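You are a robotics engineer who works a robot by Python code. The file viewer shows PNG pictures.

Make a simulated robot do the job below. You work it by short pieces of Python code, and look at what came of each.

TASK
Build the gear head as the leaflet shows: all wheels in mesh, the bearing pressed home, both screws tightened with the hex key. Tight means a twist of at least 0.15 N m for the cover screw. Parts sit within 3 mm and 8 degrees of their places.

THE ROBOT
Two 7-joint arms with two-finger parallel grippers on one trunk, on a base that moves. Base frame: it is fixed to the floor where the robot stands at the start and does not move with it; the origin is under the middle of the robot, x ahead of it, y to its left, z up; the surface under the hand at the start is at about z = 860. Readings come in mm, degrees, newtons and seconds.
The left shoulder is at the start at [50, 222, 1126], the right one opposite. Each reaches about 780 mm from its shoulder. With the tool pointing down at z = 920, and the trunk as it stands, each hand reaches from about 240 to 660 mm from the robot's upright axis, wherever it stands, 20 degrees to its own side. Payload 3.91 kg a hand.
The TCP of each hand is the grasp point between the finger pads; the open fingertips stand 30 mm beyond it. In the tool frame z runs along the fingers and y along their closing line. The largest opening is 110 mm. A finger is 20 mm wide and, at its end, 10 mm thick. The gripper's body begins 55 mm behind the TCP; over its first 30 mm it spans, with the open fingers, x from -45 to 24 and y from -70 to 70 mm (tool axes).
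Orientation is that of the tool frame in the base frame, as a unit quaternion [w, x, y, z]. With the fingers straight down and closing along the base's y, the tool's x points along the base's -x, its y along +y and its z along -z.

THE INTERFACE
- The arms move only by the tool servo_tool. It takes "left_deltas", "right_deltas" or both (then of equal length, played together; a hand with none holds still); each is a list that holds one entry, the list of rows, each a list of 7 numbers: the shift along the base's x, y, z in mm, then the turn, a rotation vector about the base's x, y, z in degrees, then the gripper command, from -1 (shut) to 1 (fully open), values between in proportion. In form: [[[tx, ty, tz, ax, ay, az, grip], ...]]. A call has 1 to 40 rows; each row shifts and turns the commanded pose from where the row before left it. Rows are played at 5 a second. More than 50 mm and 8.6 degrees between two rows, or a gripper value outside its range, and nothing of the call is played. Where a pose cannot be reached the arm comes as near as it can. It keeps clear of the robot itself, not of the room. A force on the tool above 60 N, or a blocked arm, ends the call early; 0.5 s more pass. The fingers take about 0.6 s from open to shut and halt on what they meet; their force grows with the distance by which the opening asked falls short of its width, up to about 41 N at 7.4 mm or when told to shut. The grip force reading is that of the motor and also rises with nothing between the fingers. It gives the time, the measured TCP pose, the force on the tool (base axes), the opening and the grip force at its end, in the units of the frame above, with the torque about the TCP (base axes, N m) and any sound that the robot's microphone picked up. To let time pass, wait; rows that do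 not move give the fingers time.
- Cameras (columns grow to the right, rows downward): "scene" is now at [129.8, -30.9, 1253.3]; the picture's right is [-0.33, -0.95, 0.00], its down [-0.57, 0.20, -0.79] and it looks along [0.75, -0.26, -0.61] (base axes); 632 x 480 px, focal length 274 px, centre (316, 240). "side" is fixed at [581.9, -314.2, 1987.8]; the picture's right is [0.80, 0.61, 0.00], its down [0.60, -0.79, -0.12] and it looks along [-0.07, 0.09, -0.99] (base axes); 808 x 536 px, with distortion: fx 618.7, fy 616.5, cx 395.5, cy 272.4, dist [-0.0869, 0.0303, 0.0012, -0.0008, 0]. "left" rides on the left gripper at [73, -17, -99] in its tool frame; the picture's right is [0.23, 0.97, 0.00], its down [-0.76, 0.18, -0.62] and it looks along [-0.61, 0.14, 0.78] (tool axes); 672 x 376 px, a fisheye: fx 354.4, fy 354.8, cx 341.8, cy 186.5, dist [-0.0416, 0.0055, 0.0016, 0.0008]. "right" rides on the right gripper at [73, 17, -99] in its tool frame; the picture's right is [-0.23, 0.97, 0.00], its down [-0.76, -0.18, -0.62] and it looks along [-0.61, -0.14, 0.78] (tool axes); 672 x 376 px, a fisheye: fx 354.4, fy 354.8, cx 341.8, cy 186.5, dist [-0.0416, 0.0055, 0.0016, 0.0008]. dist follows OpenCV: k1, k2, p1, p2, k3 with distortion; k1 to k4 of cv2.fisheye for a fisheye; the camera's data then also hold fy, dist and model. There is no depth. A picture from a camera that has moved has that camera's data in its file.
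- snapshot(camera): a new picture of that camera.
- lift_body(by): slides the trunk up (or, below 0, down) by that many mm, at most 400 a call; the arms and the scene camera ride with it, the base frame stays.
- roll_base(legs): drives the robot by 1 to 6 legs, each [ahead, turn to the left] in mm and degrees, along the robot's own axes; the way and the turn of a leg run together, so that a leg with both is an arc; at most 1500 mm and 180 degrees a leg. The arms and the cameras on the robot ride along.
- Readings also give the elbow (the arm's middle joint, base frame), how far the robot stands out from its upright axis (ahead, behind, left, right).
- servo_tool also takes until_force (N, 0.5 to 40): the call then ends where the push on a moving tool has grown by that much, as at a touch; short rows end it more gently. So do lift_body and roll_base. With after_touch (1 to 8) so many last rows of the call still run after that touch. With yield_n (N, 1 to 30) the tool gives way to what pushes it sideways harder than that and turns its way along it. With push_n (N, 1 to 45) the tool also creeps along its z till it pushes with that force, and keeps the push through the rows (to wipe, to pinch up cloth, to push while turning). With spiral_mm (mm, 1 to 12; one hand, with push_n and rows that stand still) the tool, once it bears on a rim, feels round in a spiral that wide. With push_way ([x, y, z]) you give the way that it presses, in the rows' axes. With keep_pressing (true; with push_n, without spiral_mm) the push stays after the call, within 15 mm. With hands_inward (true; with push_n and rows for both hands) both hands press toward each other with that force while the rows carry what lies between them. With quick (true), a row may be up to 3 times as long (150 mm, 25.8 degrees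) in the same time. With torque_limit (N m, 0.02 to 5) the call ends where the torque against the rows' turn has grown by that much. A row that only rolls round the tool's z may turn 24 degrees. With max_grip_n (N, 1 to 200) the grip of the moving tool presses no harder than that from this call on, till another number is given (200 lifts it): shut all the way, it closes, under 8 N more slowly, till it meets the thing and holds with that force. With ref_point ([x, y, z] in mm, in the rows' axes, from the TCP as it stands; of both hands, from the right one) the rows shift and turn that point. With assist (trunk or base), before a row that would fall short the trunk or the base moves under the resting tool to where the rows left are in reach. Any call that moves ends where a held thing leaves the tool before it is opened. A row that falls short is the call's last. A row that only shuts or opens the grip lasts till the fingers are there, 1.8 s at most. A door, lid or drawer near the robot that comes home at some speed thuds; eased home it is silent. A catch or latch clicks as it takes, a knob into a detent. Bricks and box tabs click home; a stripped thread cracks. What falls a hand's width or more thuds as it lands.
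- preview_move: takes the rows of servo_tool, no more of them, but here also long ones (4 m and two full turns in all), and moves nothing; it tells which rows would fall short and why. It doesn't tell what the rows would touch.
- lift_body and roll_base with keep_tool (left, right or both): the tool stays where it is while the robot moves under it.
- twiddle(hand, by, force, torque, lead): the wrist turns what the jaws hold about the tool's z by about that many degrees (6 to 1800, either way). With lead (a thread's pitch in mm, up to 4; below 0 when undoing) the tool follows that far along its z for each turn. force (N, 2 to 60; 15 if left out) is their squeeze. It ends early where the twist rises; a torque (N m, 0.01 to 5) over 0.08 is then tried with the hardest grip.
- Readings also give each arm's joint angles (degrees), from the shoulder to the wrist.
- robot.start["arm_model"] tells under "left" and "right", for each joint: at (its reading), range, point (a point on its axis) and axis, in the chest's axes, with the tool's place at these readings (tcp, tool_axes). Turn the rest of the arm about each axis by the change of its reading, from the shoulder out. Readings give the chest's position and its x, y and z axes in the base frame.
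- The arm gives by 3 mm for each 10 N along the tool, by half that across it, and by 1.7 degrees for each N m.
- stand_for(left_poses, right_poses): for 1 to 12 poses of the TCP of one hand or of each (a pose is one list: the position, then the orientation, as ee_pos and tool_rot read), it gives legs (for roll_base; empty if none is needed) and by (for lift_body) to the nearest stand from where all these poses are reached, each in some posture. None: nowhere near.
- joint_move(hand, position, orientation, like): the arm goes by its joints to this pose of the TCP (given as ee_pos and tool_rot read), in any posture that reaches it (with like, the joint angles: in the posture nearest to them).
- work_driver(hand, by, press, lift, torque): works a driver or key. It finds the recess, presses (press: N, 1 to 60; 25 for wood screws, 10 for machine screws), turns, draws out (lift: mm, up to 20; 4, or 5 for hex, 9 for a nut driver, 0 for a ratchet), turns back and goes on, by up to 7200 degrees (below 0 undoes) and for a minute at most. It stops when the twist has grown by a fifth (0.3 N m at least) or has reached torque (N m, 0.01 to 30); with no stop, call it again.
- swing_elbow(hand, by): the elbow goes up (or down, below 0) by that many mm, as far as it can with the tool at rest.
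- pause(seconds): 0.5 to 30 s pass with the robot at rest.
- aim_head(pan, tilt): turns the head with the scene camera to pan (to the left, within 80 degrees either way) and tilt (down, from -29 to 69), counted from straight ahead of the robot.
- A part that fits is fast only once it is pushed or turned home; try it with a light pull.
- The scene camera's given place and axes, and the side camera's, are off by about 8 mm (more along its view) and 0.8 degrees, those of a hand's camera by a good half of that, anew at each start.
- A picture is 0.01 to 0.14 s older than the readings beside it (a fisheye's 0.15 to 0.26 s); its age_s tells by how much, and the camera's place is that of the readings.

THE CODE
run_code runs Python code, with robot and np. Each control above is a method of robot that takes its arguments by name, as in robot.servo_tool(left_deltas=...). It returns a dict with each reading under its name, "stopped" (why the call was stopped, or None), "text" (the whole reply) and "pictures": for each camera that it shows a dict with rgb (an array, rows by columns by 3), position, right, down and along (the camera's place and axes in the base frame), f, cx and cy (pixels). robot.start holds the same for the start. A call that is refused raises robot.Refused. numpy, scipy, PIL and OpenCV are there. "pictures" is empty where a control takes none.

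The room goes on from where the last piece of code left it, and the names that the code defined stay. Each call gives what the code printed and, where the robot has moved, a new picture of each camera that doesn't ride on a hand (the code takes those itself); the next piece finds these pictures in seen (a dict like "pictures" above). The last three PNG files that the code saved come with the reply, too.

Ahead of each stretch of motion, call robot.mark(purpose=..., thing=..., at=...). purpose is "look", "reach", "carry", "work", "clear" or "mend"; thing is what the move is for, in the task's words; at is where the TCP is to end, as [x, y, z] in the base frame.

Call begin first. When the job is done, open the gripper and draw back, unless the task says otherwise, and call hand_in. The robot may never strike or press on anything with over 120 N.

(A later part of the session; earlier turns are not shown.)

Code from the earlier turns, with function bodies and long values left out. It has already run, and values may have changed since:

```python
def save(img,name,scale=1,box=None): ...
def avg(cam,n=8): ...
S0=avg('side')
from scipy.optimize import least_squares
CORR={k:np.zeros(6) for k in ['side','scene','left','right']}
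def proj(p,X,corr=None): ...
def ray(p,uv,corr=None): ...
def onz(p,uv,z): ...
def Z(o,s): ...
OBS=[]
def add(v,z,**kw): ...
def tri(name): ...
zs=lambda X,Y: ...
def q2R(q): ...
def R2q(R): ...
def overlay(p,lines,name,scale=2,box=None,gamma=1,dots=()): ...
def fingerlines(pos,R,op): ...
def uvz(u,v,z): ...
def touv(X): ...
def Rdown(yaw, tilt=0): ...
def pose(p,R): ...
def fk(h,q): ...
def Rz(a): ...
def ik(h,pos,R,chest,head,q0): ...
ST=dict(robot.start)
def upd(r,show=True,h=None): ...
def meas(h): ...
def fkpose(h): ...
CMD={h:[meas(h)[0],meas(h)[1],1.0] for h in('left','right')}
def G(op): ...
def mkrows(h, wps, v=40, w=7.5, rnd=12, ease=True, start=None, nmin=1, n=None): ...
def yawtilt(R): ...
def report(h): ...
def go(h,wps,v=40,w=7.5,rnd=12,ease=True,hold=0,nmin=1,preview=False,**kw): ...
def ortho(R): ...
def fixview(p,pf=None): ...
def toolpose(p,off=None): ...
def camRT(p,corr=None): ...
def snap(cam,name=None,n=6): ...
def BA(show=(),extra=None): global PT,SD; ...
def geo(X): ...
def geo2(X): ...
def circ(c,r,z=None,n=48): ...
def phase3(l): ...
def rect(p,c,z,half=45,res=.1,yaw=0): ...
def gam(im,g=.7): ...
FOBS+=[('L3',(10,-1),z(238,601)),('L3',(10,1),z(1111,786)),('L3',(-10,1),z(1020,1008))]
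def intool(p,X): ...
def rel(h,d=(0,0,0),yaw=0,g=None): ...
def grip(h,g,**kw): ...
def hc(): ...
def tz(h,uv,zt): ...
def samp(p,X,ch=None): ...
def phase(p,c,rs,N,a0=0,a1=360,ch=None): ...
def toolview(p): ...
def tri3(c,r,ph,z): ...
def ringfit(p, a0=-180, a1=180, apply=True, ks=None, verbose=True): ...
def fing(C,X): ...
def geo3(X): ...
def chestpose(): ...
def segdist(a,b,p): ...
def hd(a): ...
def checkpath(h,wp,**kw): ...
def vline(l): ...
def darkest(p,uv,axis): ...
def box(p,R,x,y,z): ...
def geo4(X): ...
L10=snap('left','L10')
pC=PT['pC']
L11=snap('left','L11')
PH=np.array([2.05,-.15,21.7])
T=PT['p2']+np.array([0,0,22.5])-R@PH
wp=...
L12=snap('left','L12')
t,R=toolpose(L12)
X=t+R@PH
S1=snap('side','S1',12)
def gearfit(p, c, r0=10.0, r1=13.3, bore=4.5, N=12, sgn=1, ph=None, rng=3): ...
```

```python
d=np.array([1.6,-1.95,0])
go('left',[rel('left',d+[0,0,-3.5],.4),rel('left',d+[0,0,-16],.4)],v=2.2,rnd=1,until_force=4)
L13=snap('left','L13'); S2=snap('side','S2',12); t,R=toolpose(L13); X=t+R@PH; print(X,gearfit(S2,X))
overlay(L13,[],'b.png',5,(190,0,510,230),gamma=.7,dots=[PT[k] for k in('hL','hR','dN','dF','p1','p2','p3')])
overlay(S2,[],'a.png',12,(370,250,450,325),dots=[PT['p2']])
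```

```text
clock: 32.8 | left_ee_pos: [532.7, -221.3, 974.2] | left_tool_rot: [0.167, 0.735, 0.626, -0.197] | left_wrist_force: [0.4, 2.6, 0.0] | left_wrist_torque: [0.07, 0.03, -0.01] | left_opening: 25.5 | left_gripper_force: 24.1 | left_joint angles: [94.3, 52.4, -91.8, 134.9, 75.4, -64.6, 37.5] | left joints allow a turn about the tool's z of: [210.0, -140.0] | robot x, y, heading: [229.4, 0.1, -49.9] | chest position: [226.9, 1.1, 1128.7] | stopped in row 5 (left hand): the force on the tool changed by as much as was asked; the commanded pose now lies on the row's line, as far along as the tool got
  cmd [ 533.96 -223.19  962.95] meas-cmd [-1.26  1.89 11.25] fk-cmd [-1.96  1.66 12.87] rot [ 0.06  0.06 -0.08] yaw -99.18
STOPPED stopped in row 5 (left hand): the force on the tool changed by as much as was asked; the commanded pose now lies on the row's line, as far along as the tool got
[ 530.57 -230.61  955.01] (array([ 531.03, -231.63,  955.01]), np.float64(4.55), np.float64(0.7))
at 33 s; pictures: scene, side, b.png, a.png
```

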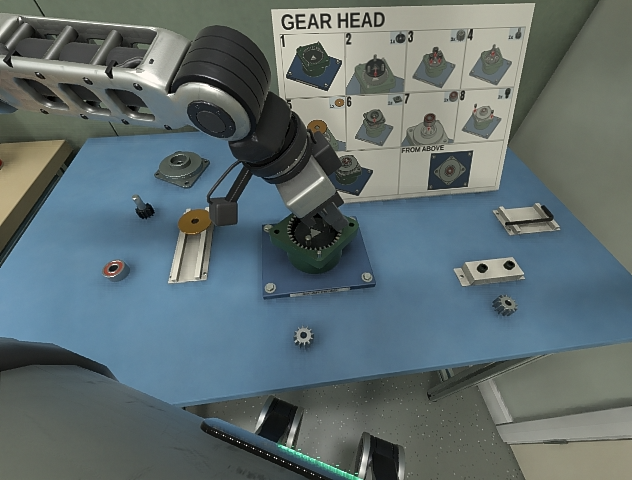

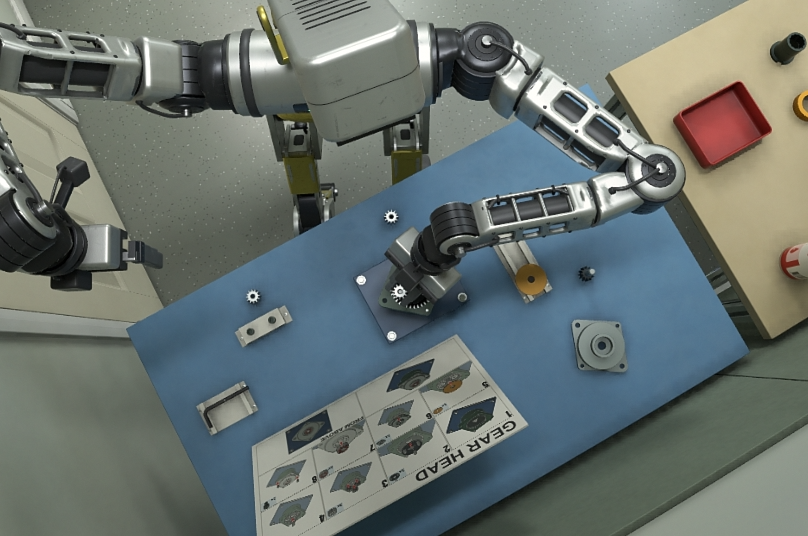

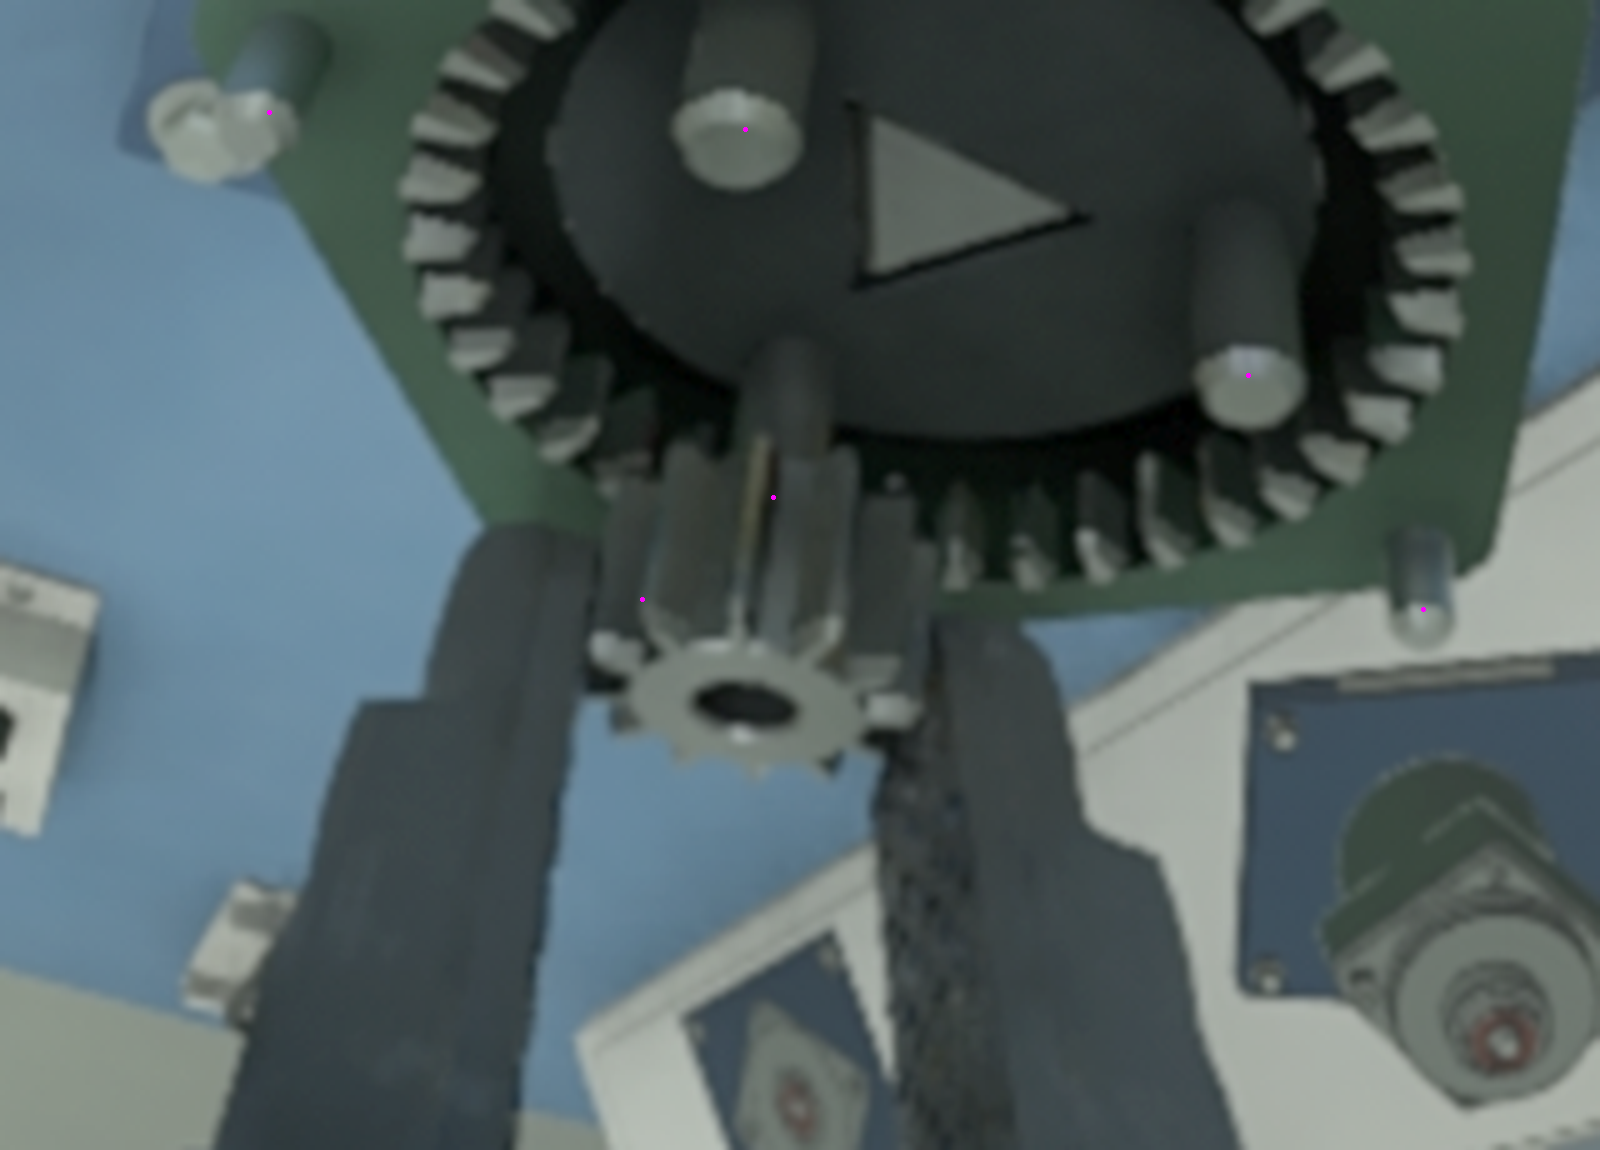

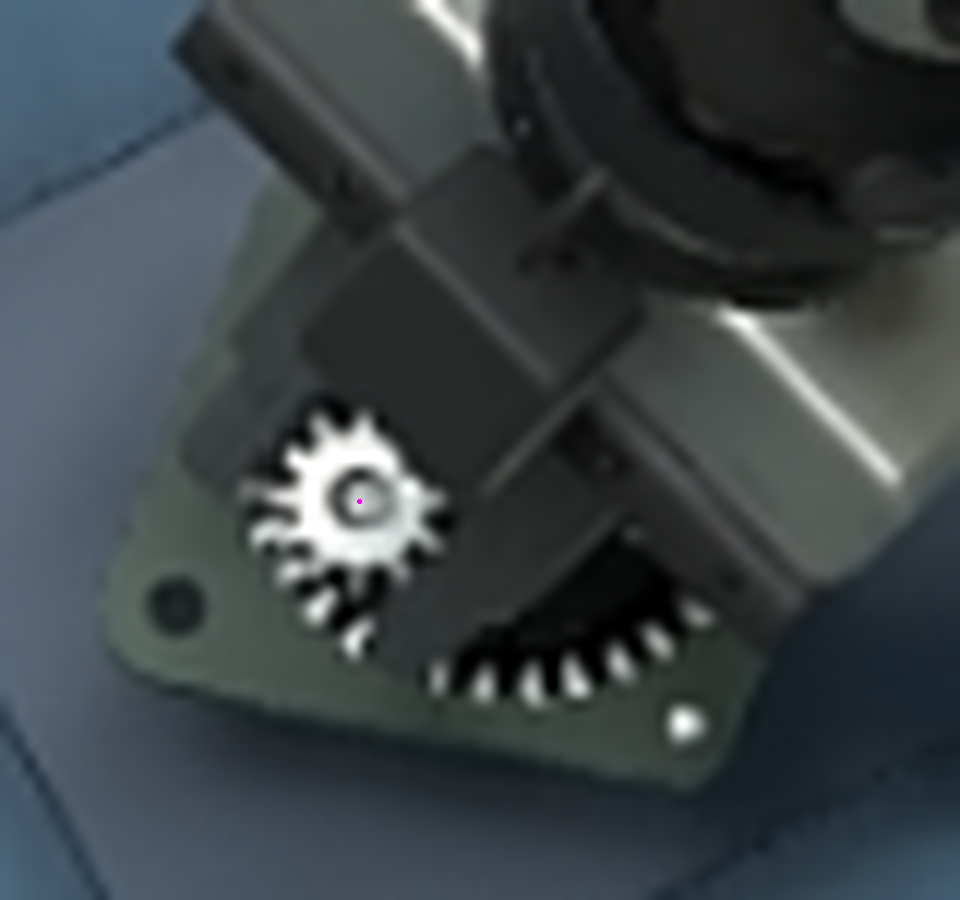

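```python
def pnp(p,z,verbose=True,**kw):
    X=np.array([PT[k] for k in kw]); Q=np.array([z(*v[:2]) for v in kw.values()]); sg=np.array([v[2] if len(v)>2 else .5 for v in kw.values()])[:,None]; c=CORR[p['cam']]
    s=least_squares(lambda o:np.r_[((proj(p,X,np.r_[c,o])-Q)/sg).ravel(),o/[.9,.9,.9,.06,.06,.1]],np.zeros(6)); p['off']=s.x
    if verbose: print('off',s.x,'res',s.fun[:-6],'tool',toolpose(p)[0])
pnp(L13,Z((190,0),5),p1=(738,150),p3=(1250,396),dN=(252,133,.8),dF=(1423,626,.8),t1=(866,114,.7),t2=(868,284,.7),t3=(1078,212,.7))
t,R=toolpose(L13); print(t+R@PH-PT['p2'])
d=np.array([-.45,1.1,0])
go('left',[rel('left',d+[0,0,-.5]),rel('left',d+[0,0,-11])],v=1.6,rnd=0,ease=False,until_force=5)
L14=snap('left','L14'); S2=snap('side','S2',12); t,R=toolpose(L14); X=t+R@PH; print(X,gearfit(S2,X))
overlay(L14,[],'b.png',5,(190,0,510,230),gamma=.7,dots=[PT[k] for k in('hL','hR','dN','dF','p1','p2','p3')])
overlay(S2,[],'a.png',12,(370,250,450,325),dots=[PT['p2']])
```

```text
off [ 0.23 -0.04 -2.06 -0.01 -0.01 -0.02] res [-0.1  -0.11 -1.28 -0.23  1.09 -0.07 -0.06  0.75 -0.19 -1.3   0.71 -0.17  0.62  0.92] tool [ 532.41 -221.73  972.77]
[ 0.39 -0.4  17.51]
clock: 34.8 | left_ee_pos: [532.1, -220.4, 965.1] | left_tool_rot: [0.168, 0.735, 0.627, -0.196] | left_wrist_force: [1.1, 2.3, 0.5] | left_wrist_torque: [0.04, -0.06, 0.01] | left_opening: 25.5 | left_gripper_force: 24.2 | left_joint angles: [92.6, 52.4, -92.8, 135.3, 72.6, -63.9, 38.2] | left joints allow a turn about the tool's z of: [230.0, -140.0] | robot x, y, heading: [229.4, 0.2, -49.9] | chest position: [227.1, 1.2, 1128.7]
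  cmd [ 531.9  -220.31  964.01] meas-cmd [ 0.2  -0.09  1.09] fk-cmd [-0.69  0.01  0.01] rot [ 0.07 -0.08  0.05] yaw -99.05
[ 530.48 -229.95  943.81] (array([ 530.55, -230.7 ,  943.81]), np.float64(4.15), np.float64(0.66))
at 35 s; pictures: scene, side, b.png, a.png
```

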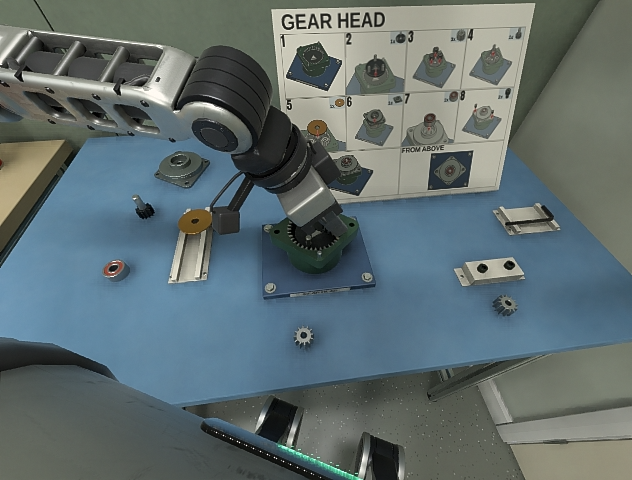

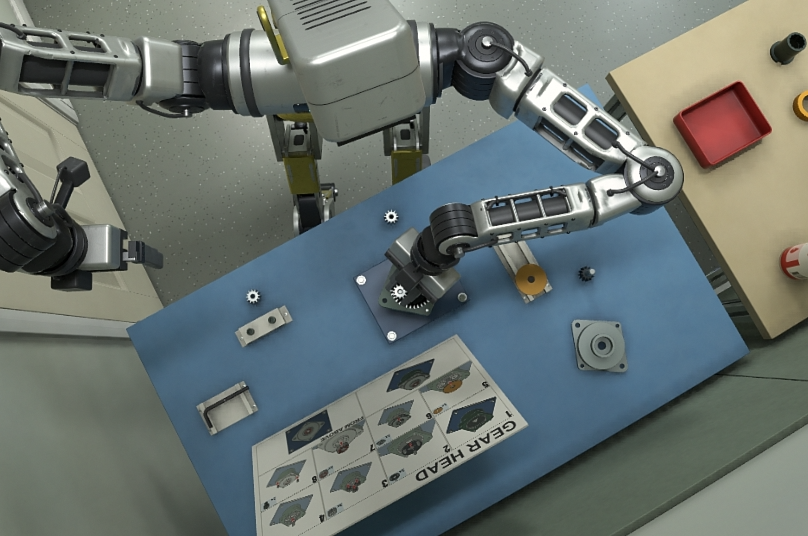

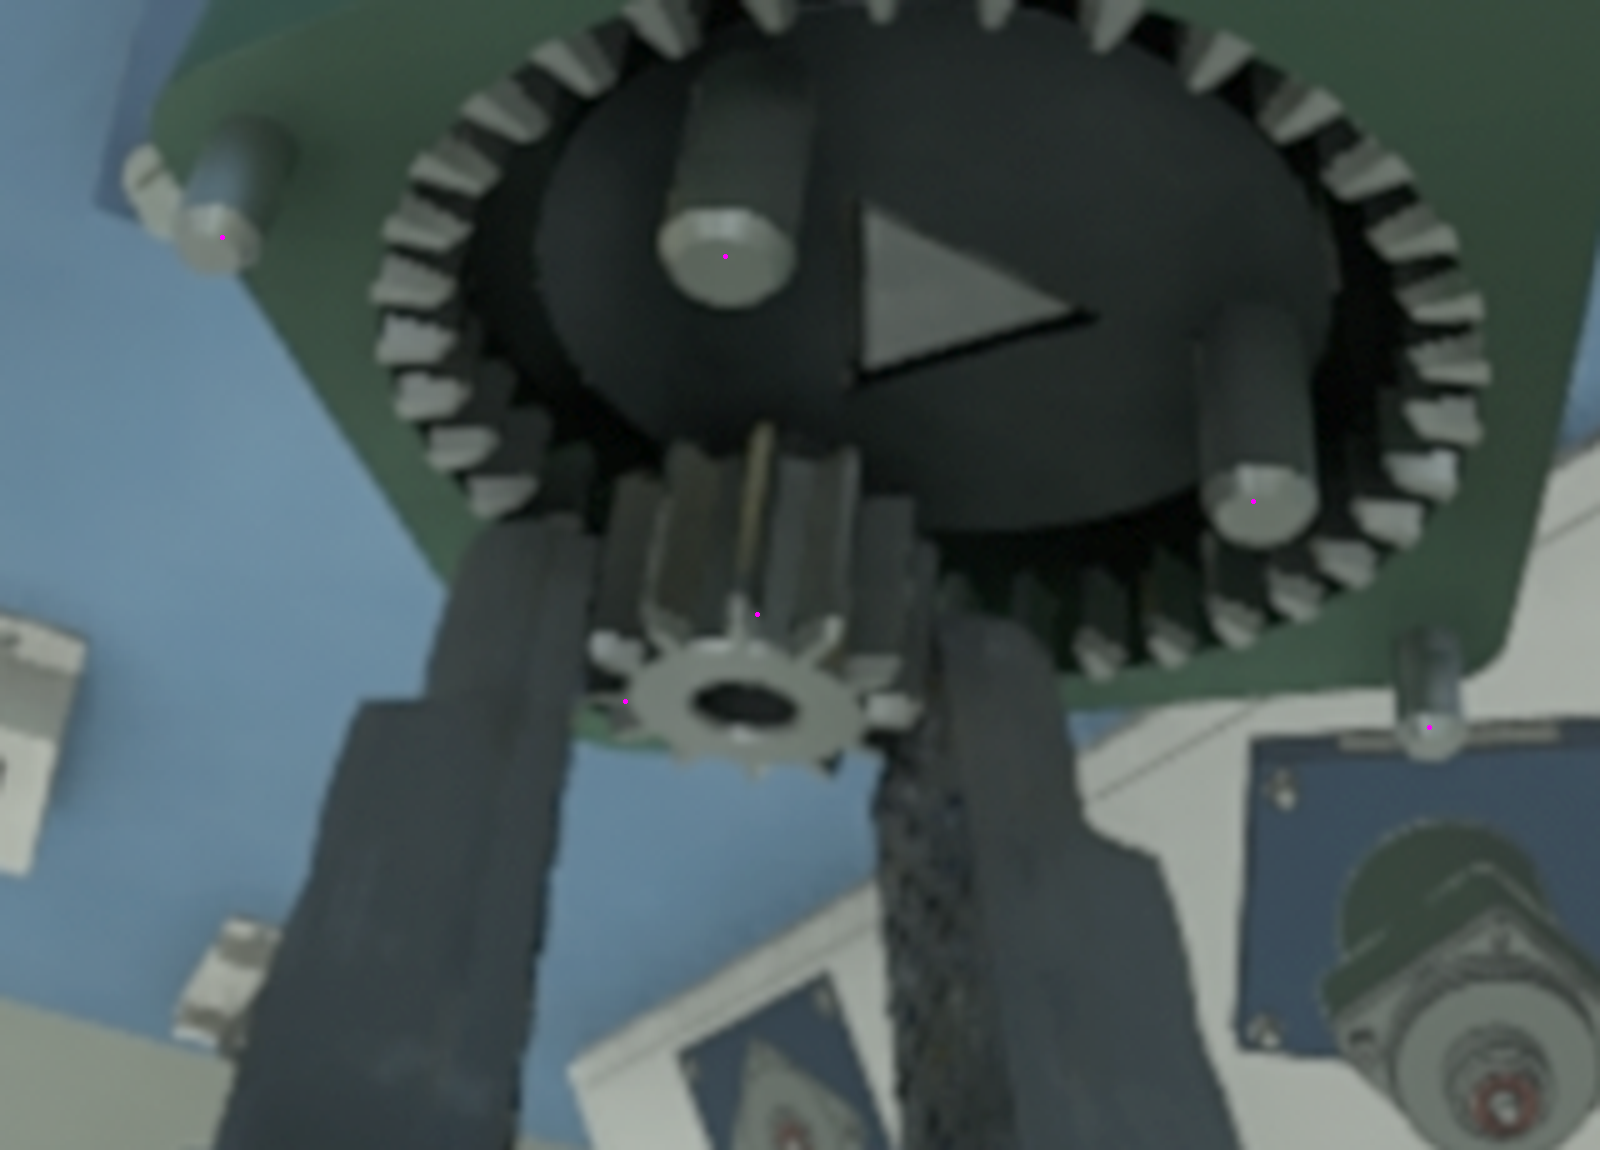

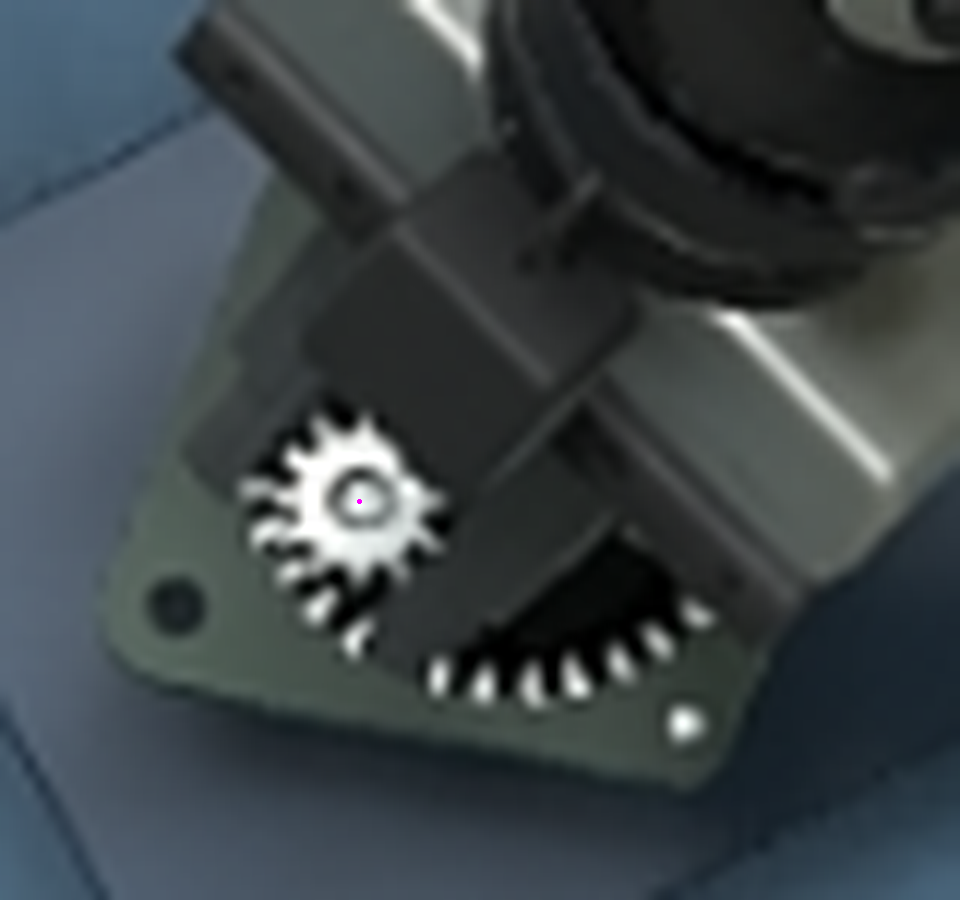

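```python
sun=PT['sun']
robot.mark(purpose='clear',thing='planet wheel',at=[sun[0],sun[1],960])
grip('left',G(33))
c=CMD['left'][0]
go('left',[(c+[2,10,40],),((680,-80,1005),Rdown(-70,12)),((sun[0],sun[1],962),Rdown(-40),G(30))],rnd=8)
S3=snap('side','S3',12); C3=snap('scene','C3'); L15=snap('left','L15')
overlay(S3,[],'a.png',12,(370,250,450,325),dots=[PT['p1'],PT['p2'],PT['p3']])
overlay(C3,[],'b.png',12,(265,195,365,275),gamma=.6)
overlay(L15,[],'c.png',2,gamma=.7,dots=[sun])
for n,p,yaw in(('A',PT['pA']+[0,0,70],-9.5),('A',PT['pA']+[0,0,70],-39.5),('A',PT['pA']+[0,0,22],-39.5),('p1',PT['p1']+[0,0,60],-39.5),('p3',PT['p3']+[0,0,60],-9.5),('B',PT['pB']+[0,0,22],-28.5)):
    q,e,pts=ik('right',p,Rdown(yaw),*chestpose(),np.array([95,40,-90,115,90,-90,0.])); print(n,q.round(0),round(e,1),touv(pts[3]).round(0))
    q,e,pts=ik('right',p,Rdown(yaw),*chestpose(),np.array([95,40,-90,115,-90,90,-100.])); print(n,q.round(0),round(e,1),touv(pts[3]).round(0))
```

```text
clock: 35.3 | left_ee_pos: [531.9, -220.6, 965.2] | left_tool_rot: [0.168, 0.736, 0.626, -0.196] | left_wrist_force: [-0.3, -0.2, -0.3] | left_mean force: [0.2, 0.69, 0.24] | left_wrist_torque: [0.01, 0.01, 0.03] | left_opening: 32.7 | left_gripper_force: 0.1 | left_joint angles: [92.7, 52.4, -92.8, 135.3, 72.6, -63.9, 38.2] | left joints allow a turn about the tool's z of: [230.0, -140.0] | robot x, y, heading: [229.4, 0.1, -49.9] | chest position: [227.0, 0.9, 1128.7]
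  cmd [ 531.9  -220.31  964.01] meas-cmd [-0.   -0.29  1.19] fk-cmd [-0.66 -0.53  0.54] rot [ 0.06 -0.12 -0.11] yaw -99.21
clock: 38.4 | left_ee_pos: [784.8, 7.8, 962.2] | left_tool_rot: [-0.001, 0.342, 0.94, -0.001] | left_wrist_force: [-0.5, -0.1, 0.3] | left_wrist_torque: [0.0, 0.04, 0.01] | left_opening: 29.7 | left_gripper_force: 0.1 | left_joint angles: [91.9, 88.5, -87.1, 109.9, 91.9, -94.4, 31.5] | left joints allow a turn about the tool's z of: [200.0, -140.0] | robot x, y, heading: [229.4, 0.1, -49.9] | chest position: [227.0, 1.0, 1128.7]
  cmd [783.14   8.77 962.  ] meas-cmd [ 1.66 -0.97  0.2 ] fk-cmd [ 1.22 -0.44  1.79] rot [-0.07  0.15  0.01] yaw -39.99
A [ 94.  -3. -91. 115.  93. -88.  78.] 0.0 [ 438. -223. 1148.]
A [  93.   -3.  -90.  115.  -88.   89. -102.] 0.0 [ 438. -223. 1142.]
A [ 95.  -3. -91. 115.  94. -87. 108.] 0.0 [ 438. -222. 1152.]
A [ 93.  -3. -90. 115. -87.  88. -72.] 0.0 [ 438. -223. 1144.]
A [ 82.  -3. -93. 115.  82. -91. 107.] 0.0 [ 435. -223. 1085.]
A [ 86.  -3. -95. 115. -96.  87. -72.] 0.0 [ 438. -222. 1105.]
p1 [101.  -4. -90.  90. 101. -90.  84.] 0.0 [ 435. -216. 1184.]
p1 [ 97.  -4. -86.  90. -83.  93. -96.] 0.0 [ 438. -216. 1168.]
p3 [ 98.  -8. -88.  78.  98. -92.  46.] 0.0 [ 443. -197. 1171.]
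p3 [  96.   -8.  -86.   78.  -84.   94. -134.] 0.0 [ 444. -197. 1163.]
B [ 86.  53. -94. 123.  84. -85.  49.] 0.0 [ 236. -414. 1115.]
B [  88.   53.  -96.  123.  -95.   84. -131.] 0.0 [ 237. -414. 1120.]
at 38 s; pictures: scene, side, a.png, b.png, c.png
```

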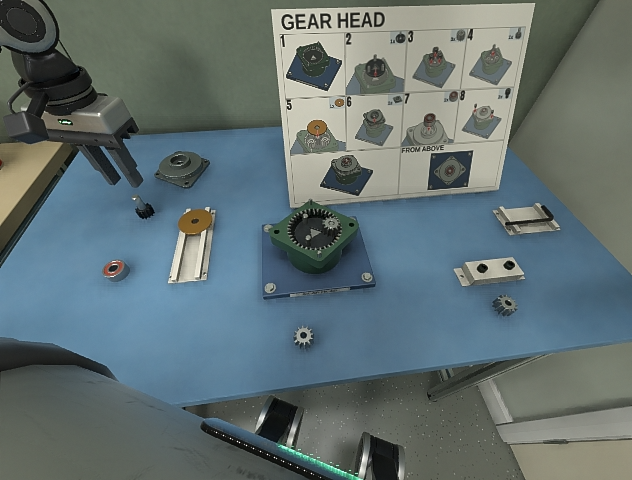

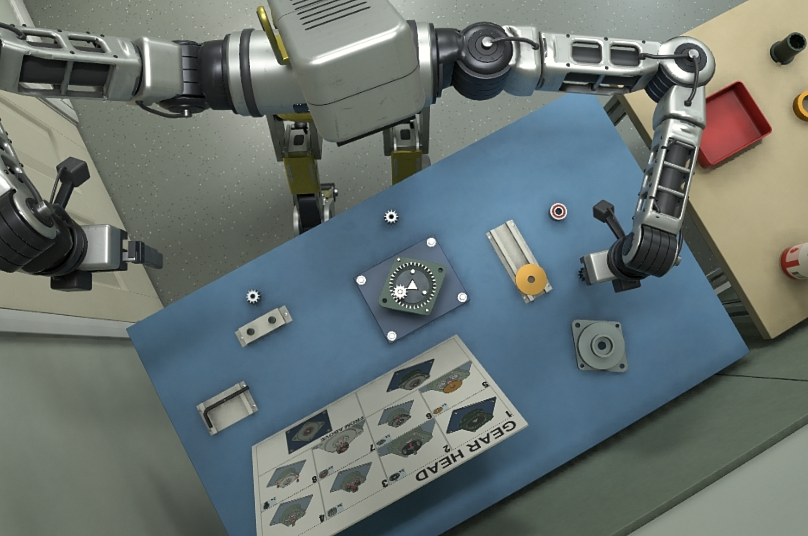

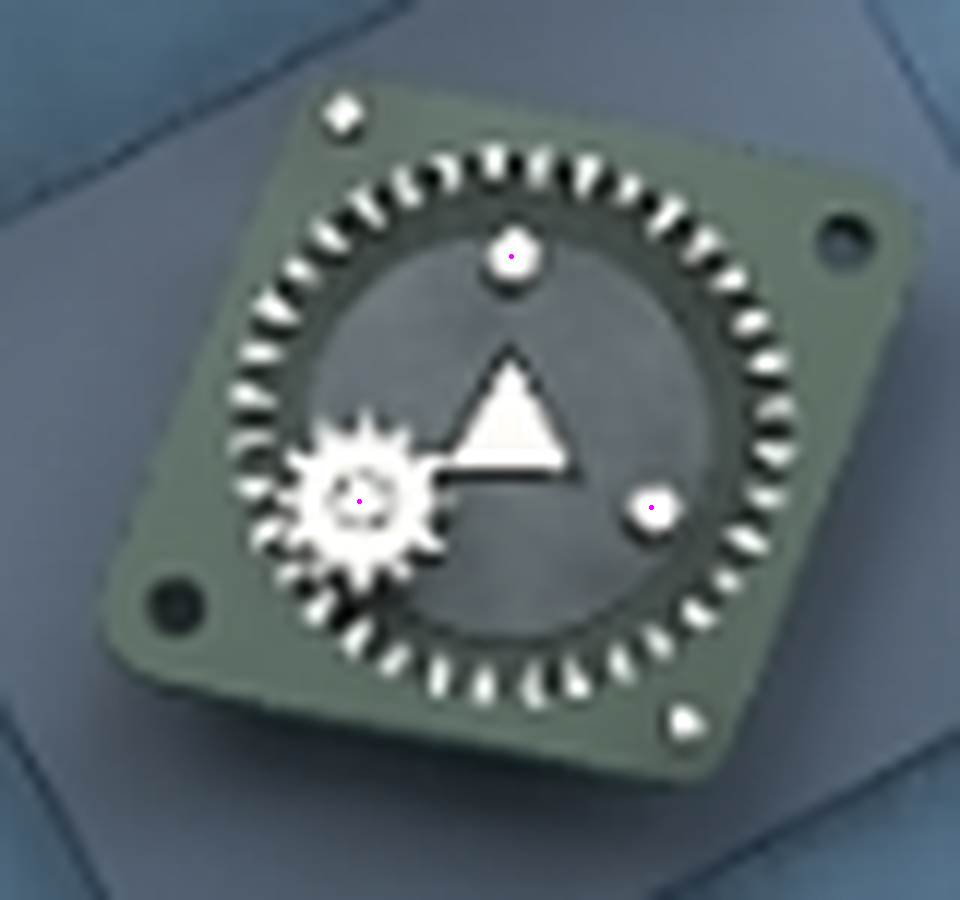

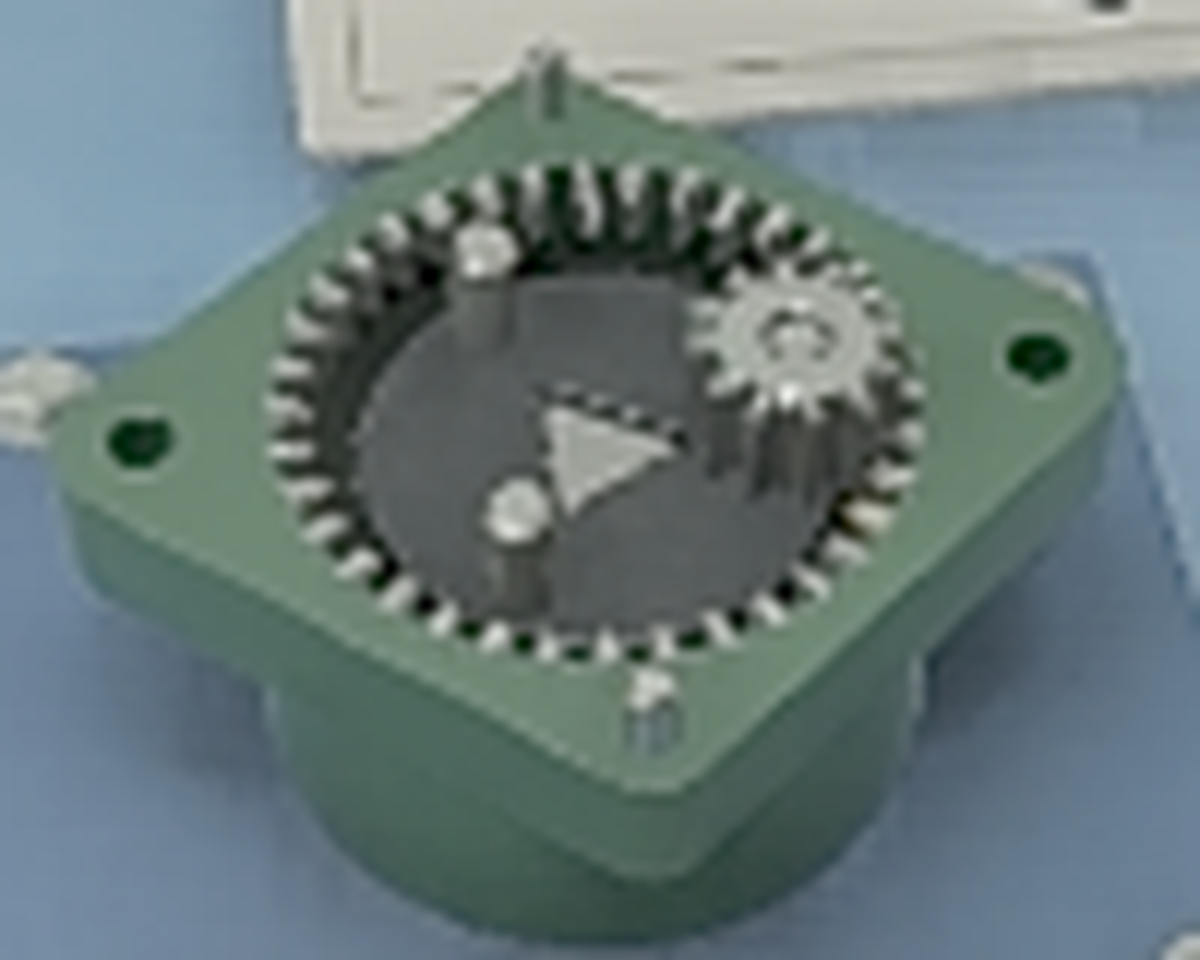

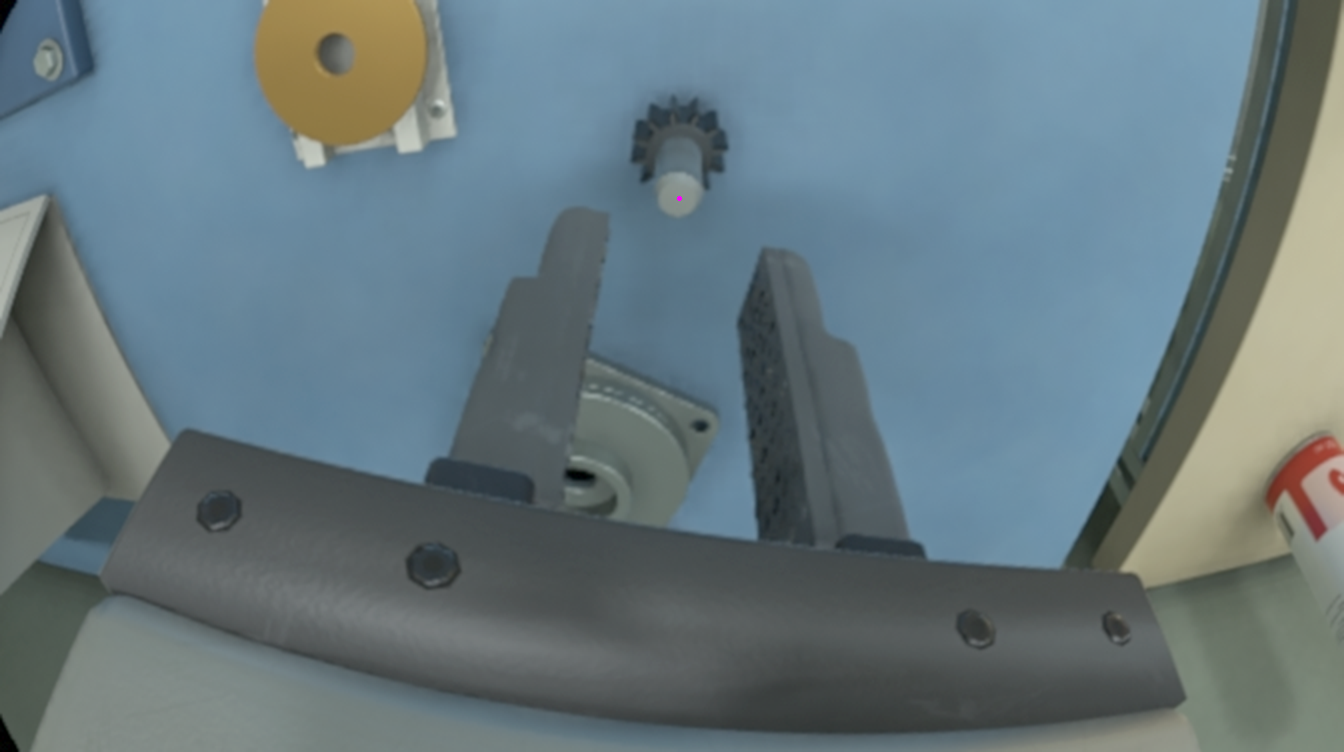

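```python
TB=PT['pB']+[0,0,85]; RB=Rdown(-28.3)
qB,e,pts=ik('right',TB,RB,*chestpose(),np.array([80,53,-80,123,-90,90,-131.]))
def jpath(h,q1,n=11):
    q0=np.array(ST[h+'_joint angles']); ch,he=chestpose()
    for t in np.linspace(0,1,n):
        a,b,pts=fk(h,q0+t*(q1-q0)); print(touv(Rz(he)@a+ch).round(0),(Rz(he)@b[:,2]).round(2),'elbow',touv(Rz(he)@pts[3]+ch).round(0))
print(qB,e); jpath('right',qB)
go('right',[(TB,RB,G(40)),(TB-[0,0,60],),(TB+[0,0,40],),(PT['p3']+[0,0,70],Rdown(-9.5)),(PT['p3']+[0,0,25],)],preview=True)
```

```text
[  85.05   52.33  -79.39  123.35  -88.84   97.25 -130.79] 0.00022161447788225736
[ 389. -312. 1238.] [-0.  0. -1.] elbow [ 116. -336. 1338.]
[ 352. -362. 1217.] [ 0.05  0.   -1.  ] elbow [  73. -349. 1310.]
[ 323. -396. 1183.] [ 0.1   0.03 -0.99] elbow [  41. -362. 1273.]
[ 309. -414. 1139.] [ 0.15  0.08 -0.99] elbow [  24. -375. 1230.]
[ 311. -415. 1092.] [ 0.19  0.13 -0.97] elbow [  23. -388. 1187.]
[ 328. -401. 1049.] [ 0.2   0.19 -0.96] elbow [  36. -400. 1148.]
[ 356. -374. 1015.] [ 0.19  0.23 -0.95] elbow [  63. -411. 1116.]
[ 387. -338.  991.] [ 0.16  0.24 -0.96] elbow [ 101. -419. 1096.]
[ 416. -298.  977.] [ 0.11  0.21 -0.97] elbow [ 146. -423. 1089.]
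[ 438. -258.  968.] [ 0.05  0.13 -0.99] elbow [ 192. -421. 1095.]
[ 453. -225.  962.] [ 0.  0. -1.] elbow [ 238. -414. 1115.]
23 right hand would fall short: row 16, 17, 18, 19, 20, 21, 22 (row 16: joint 1, 2 at its end (1 is at the shoulder); short by 30.0 mm and 2.0 degrees; another posture of the arm reaches the last pose; with assist the robot looks for a place from which the rows are in reach)
at 38 s; pictures: scene, side
```

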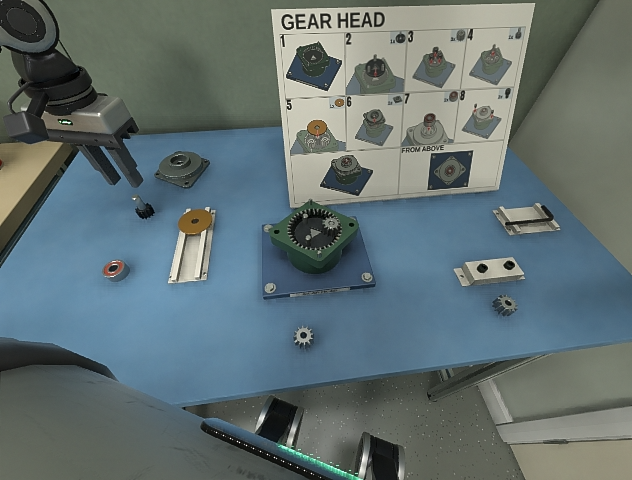

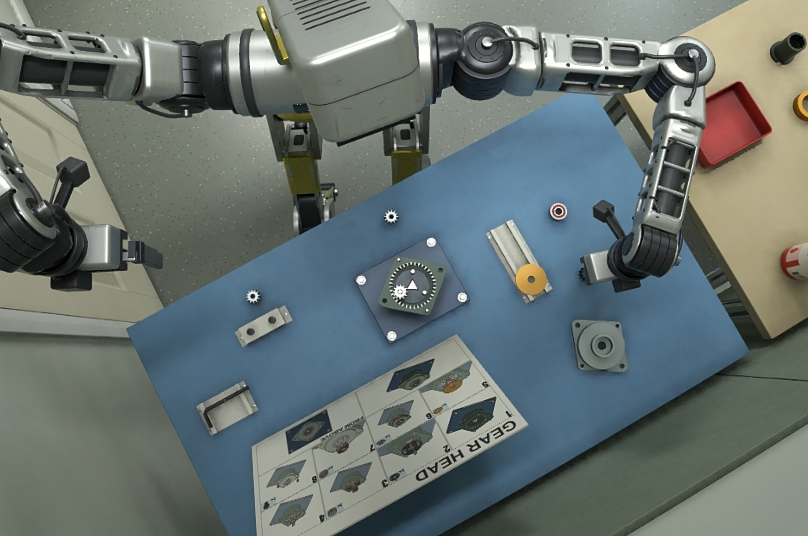

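```python
robot.mark(purpose='reach',thing='second planet wheel',at=[TB[0],TB[1],901])
r=upd(robot.joint_move(hand='right',position=[float(a) for a in TB],orientation=[float(a) for a in R2q(RB)],like=[float(a) for a in qB]),h='right')
CMD['right']=[TB.copy(),RB,1.0]; report('right')
R2=snap('right','R2')
overlay(R2,[],'a.png',2,gamma=.7,dots=[PT[k] for k in('pB','s1','s2','q1','k1','k2','kt','ks')])
overlay(R2,[],'b.png',5,(180,0,500,200),gamma=.7)
```

```text
clock: 42.4 | right_ee_pos: [319.6, -391.7, 962.0] | right_tool_rot: [0.0, 0.243, 0.97, -0.001] | right_wrist_force: [-0.1, 0.2, 0.1] | right_wrist_torque: [0.02, -0.03, -0.02] | right_opening: 109.9 | right_gripper_force: 0.1 | right_joint angles: [84.4, 51.9, -77.8, 123.4, -88.7, 98.4, -130.7] | robot x, y, heading: [229.4, 0.1, -49.9] | chest position: [227.5, 0.2, 1124.6]
  cmd [ 319.04 -391.75  962.09] meas-cmd [ 0.56  0.05 -0.09] fk-cmd [ 0.29  0.15 -0.14] rot [-0.11  0.03  0.17] yaw -28.13
at 42 s; pictures: scene, side, a.png, b.png
```

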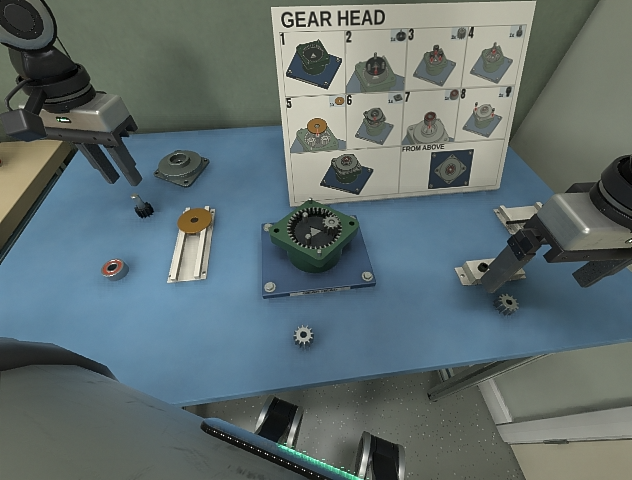

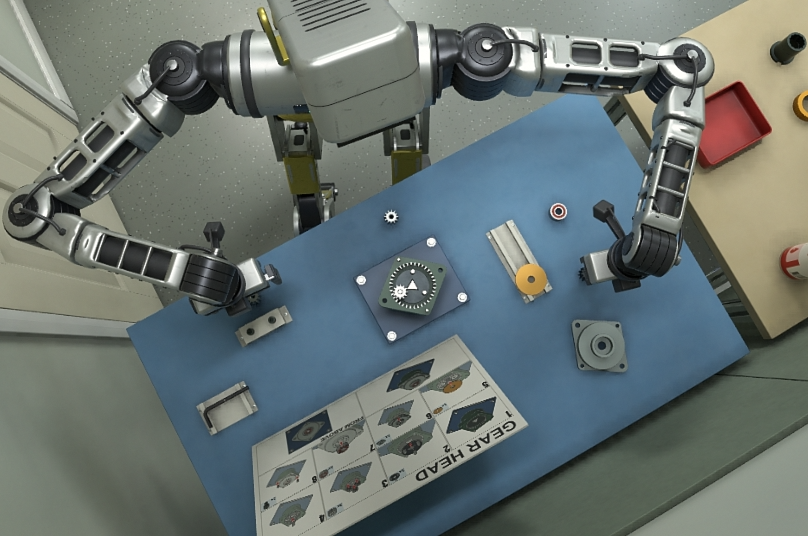

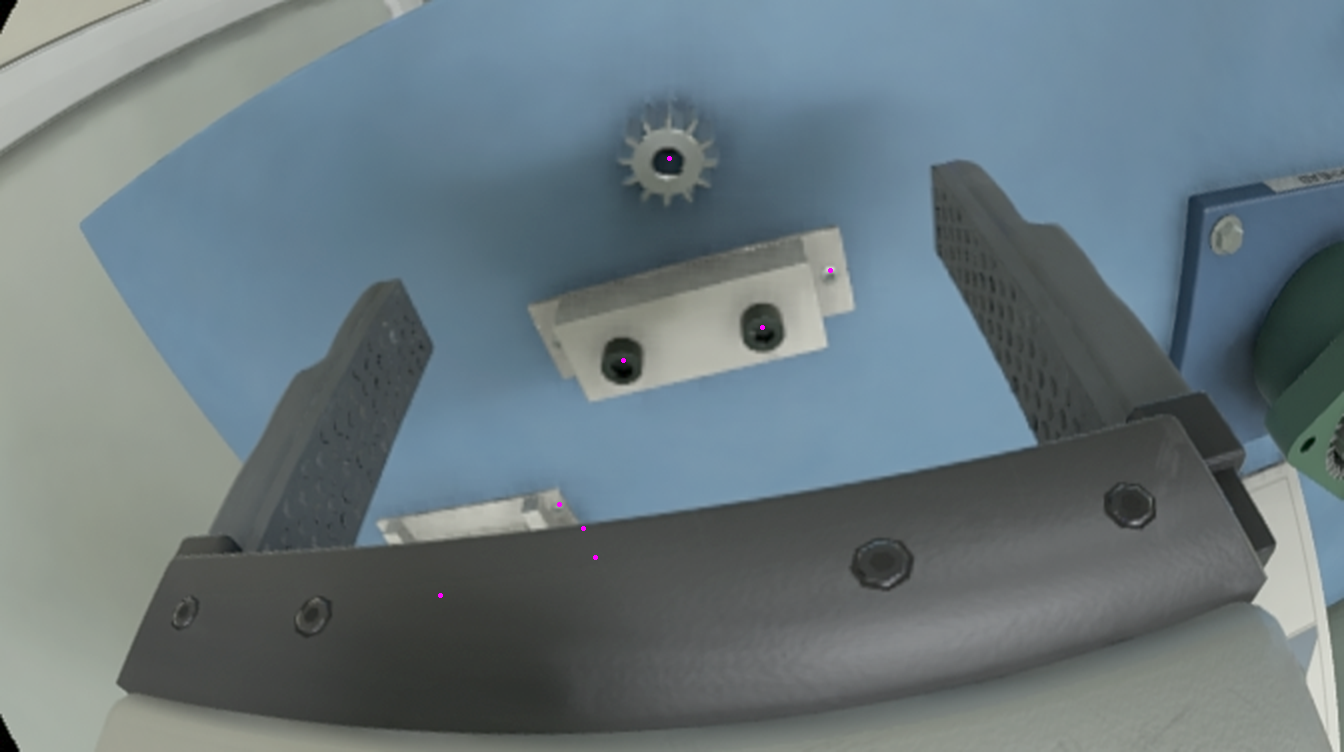

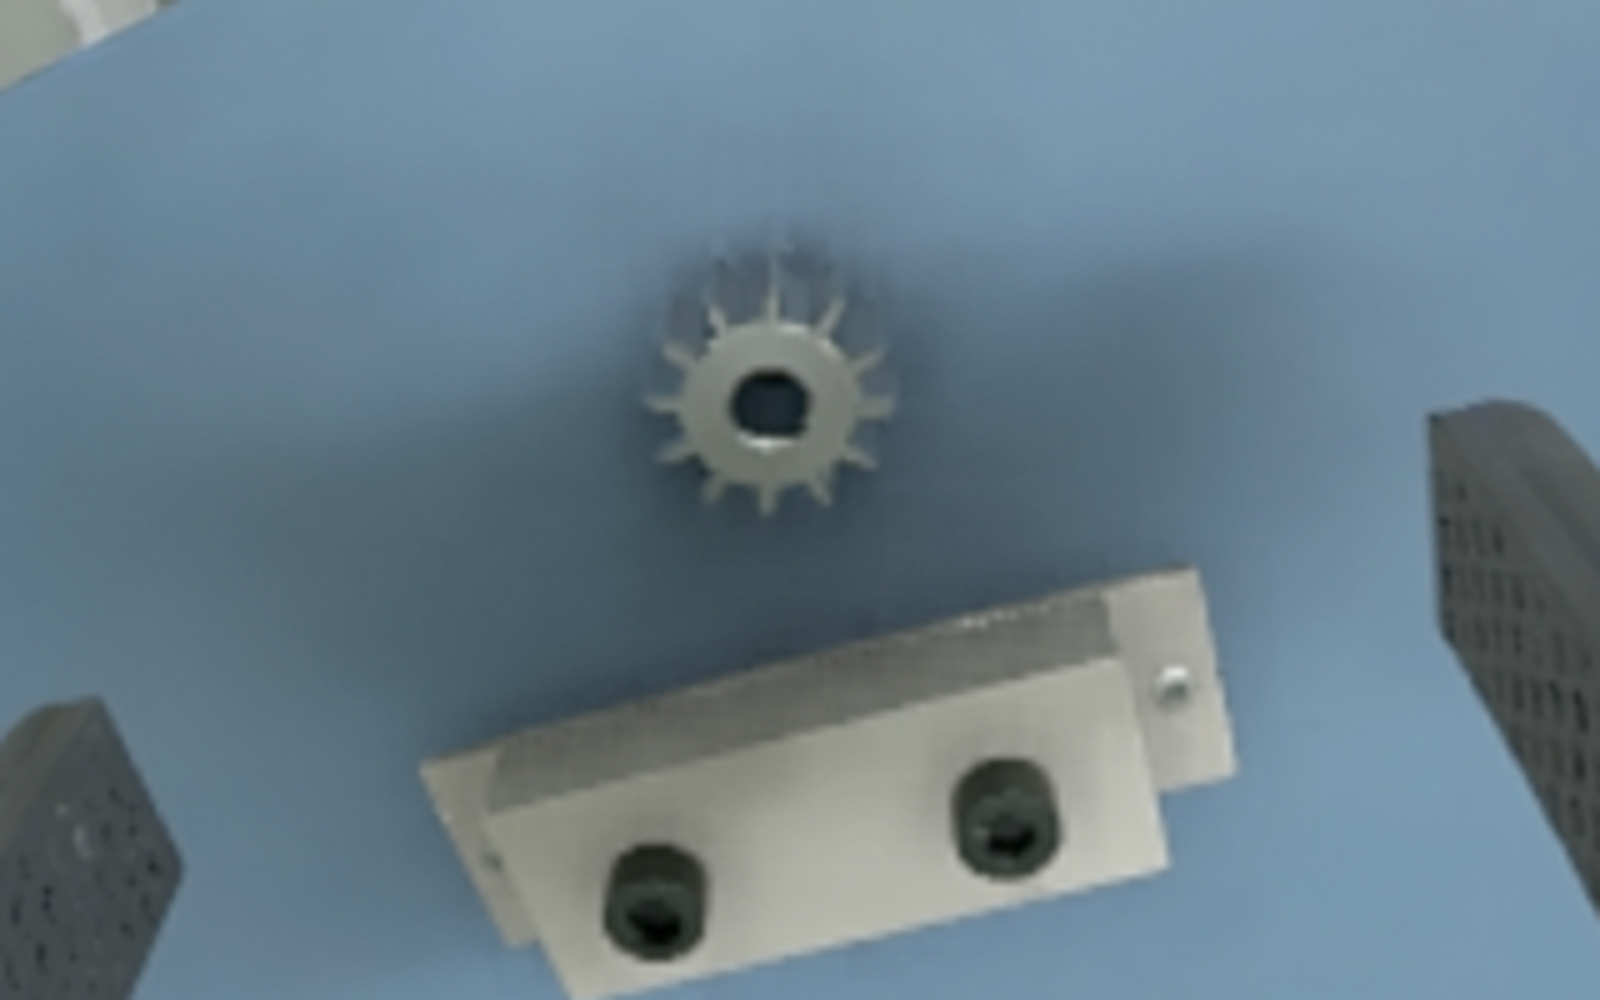

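```python
z=Z((180,0),5)
OBS[:]=[(o[0],o[1],o[2],1.5) if(o[0]=='C0' and o[1] in('s1','s2')) else o for o in OBS]
add('R2',z,pB=(770,405,.25),s1=(1007,833,.5),s2=(657,918,.5),q1=(1174,685))
add('R2',Z((0,0),2),bFR=(1230,236,.8),hR=(1308,444,.6))
FOBS[:]=[a for a in FOBS if a[0]!='R0']+[('R2',(10,-1),z(102,693)),('R2',(-10,-1),z(187,868)),('R2',(10,1),z(1425,414)),('R2',(-10,1),z(1438,628))]
BA(['pB','s1','s2'],geo4); print(fing(CORR,None)[-8:]); print(gearfit(R2,PT['pB'],rng=1))
e=toolpose(R2)[0]-CMD['right'][0]; print(e)
T=PT['pB']+[0,0,22]-e*.7
go('right',[(T+[0,0,18],None,G(42)),(T,None,G(38))],v=18)
R3=snap('right','R3')
overlay(R3,[],'b.png',8,(260,60,420,200),gamma=.7,dots=[PT['pB']])
print(gearfit(R3,PT['pB'],rng=2))
```

```text
rms 0.5 max 2.66
side [ 0.94  0.98 -4.2   0.28  0.12  0.41] [2.94 3.4  1.31 0.18 0.15 0.08]
scene [-0.85  0.94 -2.2  -0.29  0.28 -0.4 ] [1.12 1.38 0.93 0.17 0.12 0.1 ]
left [ 1.27 -0.88  2.73 -0.5   0.11 -0.19] [0.3  0.32 0.37 0.12 0.1  0.08]
right [ 5.39  1.11  8.09 -0.41 -0.2  -0.15] [0.43 0.44 0.51 0.13 0.11 0.1 ]
L10 [ 0.47  0.34 -0.51  0.   -0.    0.  ]
L12 [ 1.06  0.9   1.6   0.   -0.02 -0.  ]
R2 [-0.21  0.17 -1.32 -0.01  0.02 -0.01]
pB [ 319.13 -392.15  877.2 ] [0.48 0.51 0.61]
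s1 [ 374.65 -404.47  885.66] [0.58 0.54 0.9 ]
s2 [ 356.82 -444.27  885.66] [0.59 0.65 0.9 ]
[-0.51  0.82 -0.26 -0.06  0.47  0.35  0.36 -0.87]
(array([ 319.03, -391.92,  877.2 ]), np.float64(16.73), np.float64(0.81))
[-0.66  0.31 -1.37]
clock: 44.0 | right_ee_pos: [320.7, -391.6, 899.1] | right_tool_rot: [-0.001, 0.243, 0.97, -0.002] | right_wrist_force: [0.4, -0.3, -0.2] | right_wrist_torque: [0.01, -0.02, -0.01] | right_opening: 38.5 | right_gripper_force: 0.1 | right_joint angles: [76.8, 52.1, -82.5, 122.9, -98.3, 92.0, -131.8] | right joints allow a turn about the tool's z of: [310.0, -40.0] | robot x, y, heading: [229.4, 0.1, -49.9] | chest position: [227.5, 0.2, 1124.7]
  cmd [ 319.6  -392.37  900.15] meas-cmd [ 1.1   0.77 -1.05] fk-cmd [ 0.17  0.41 -1.65] rot [-0.19  0.17  0.17] yaw -28.13
(array([ 317.77, -390.97,  877.2 ]), np.float64(16.62), np.float64(0.79))
at 44 s; pictures: scene, side, b.png
```

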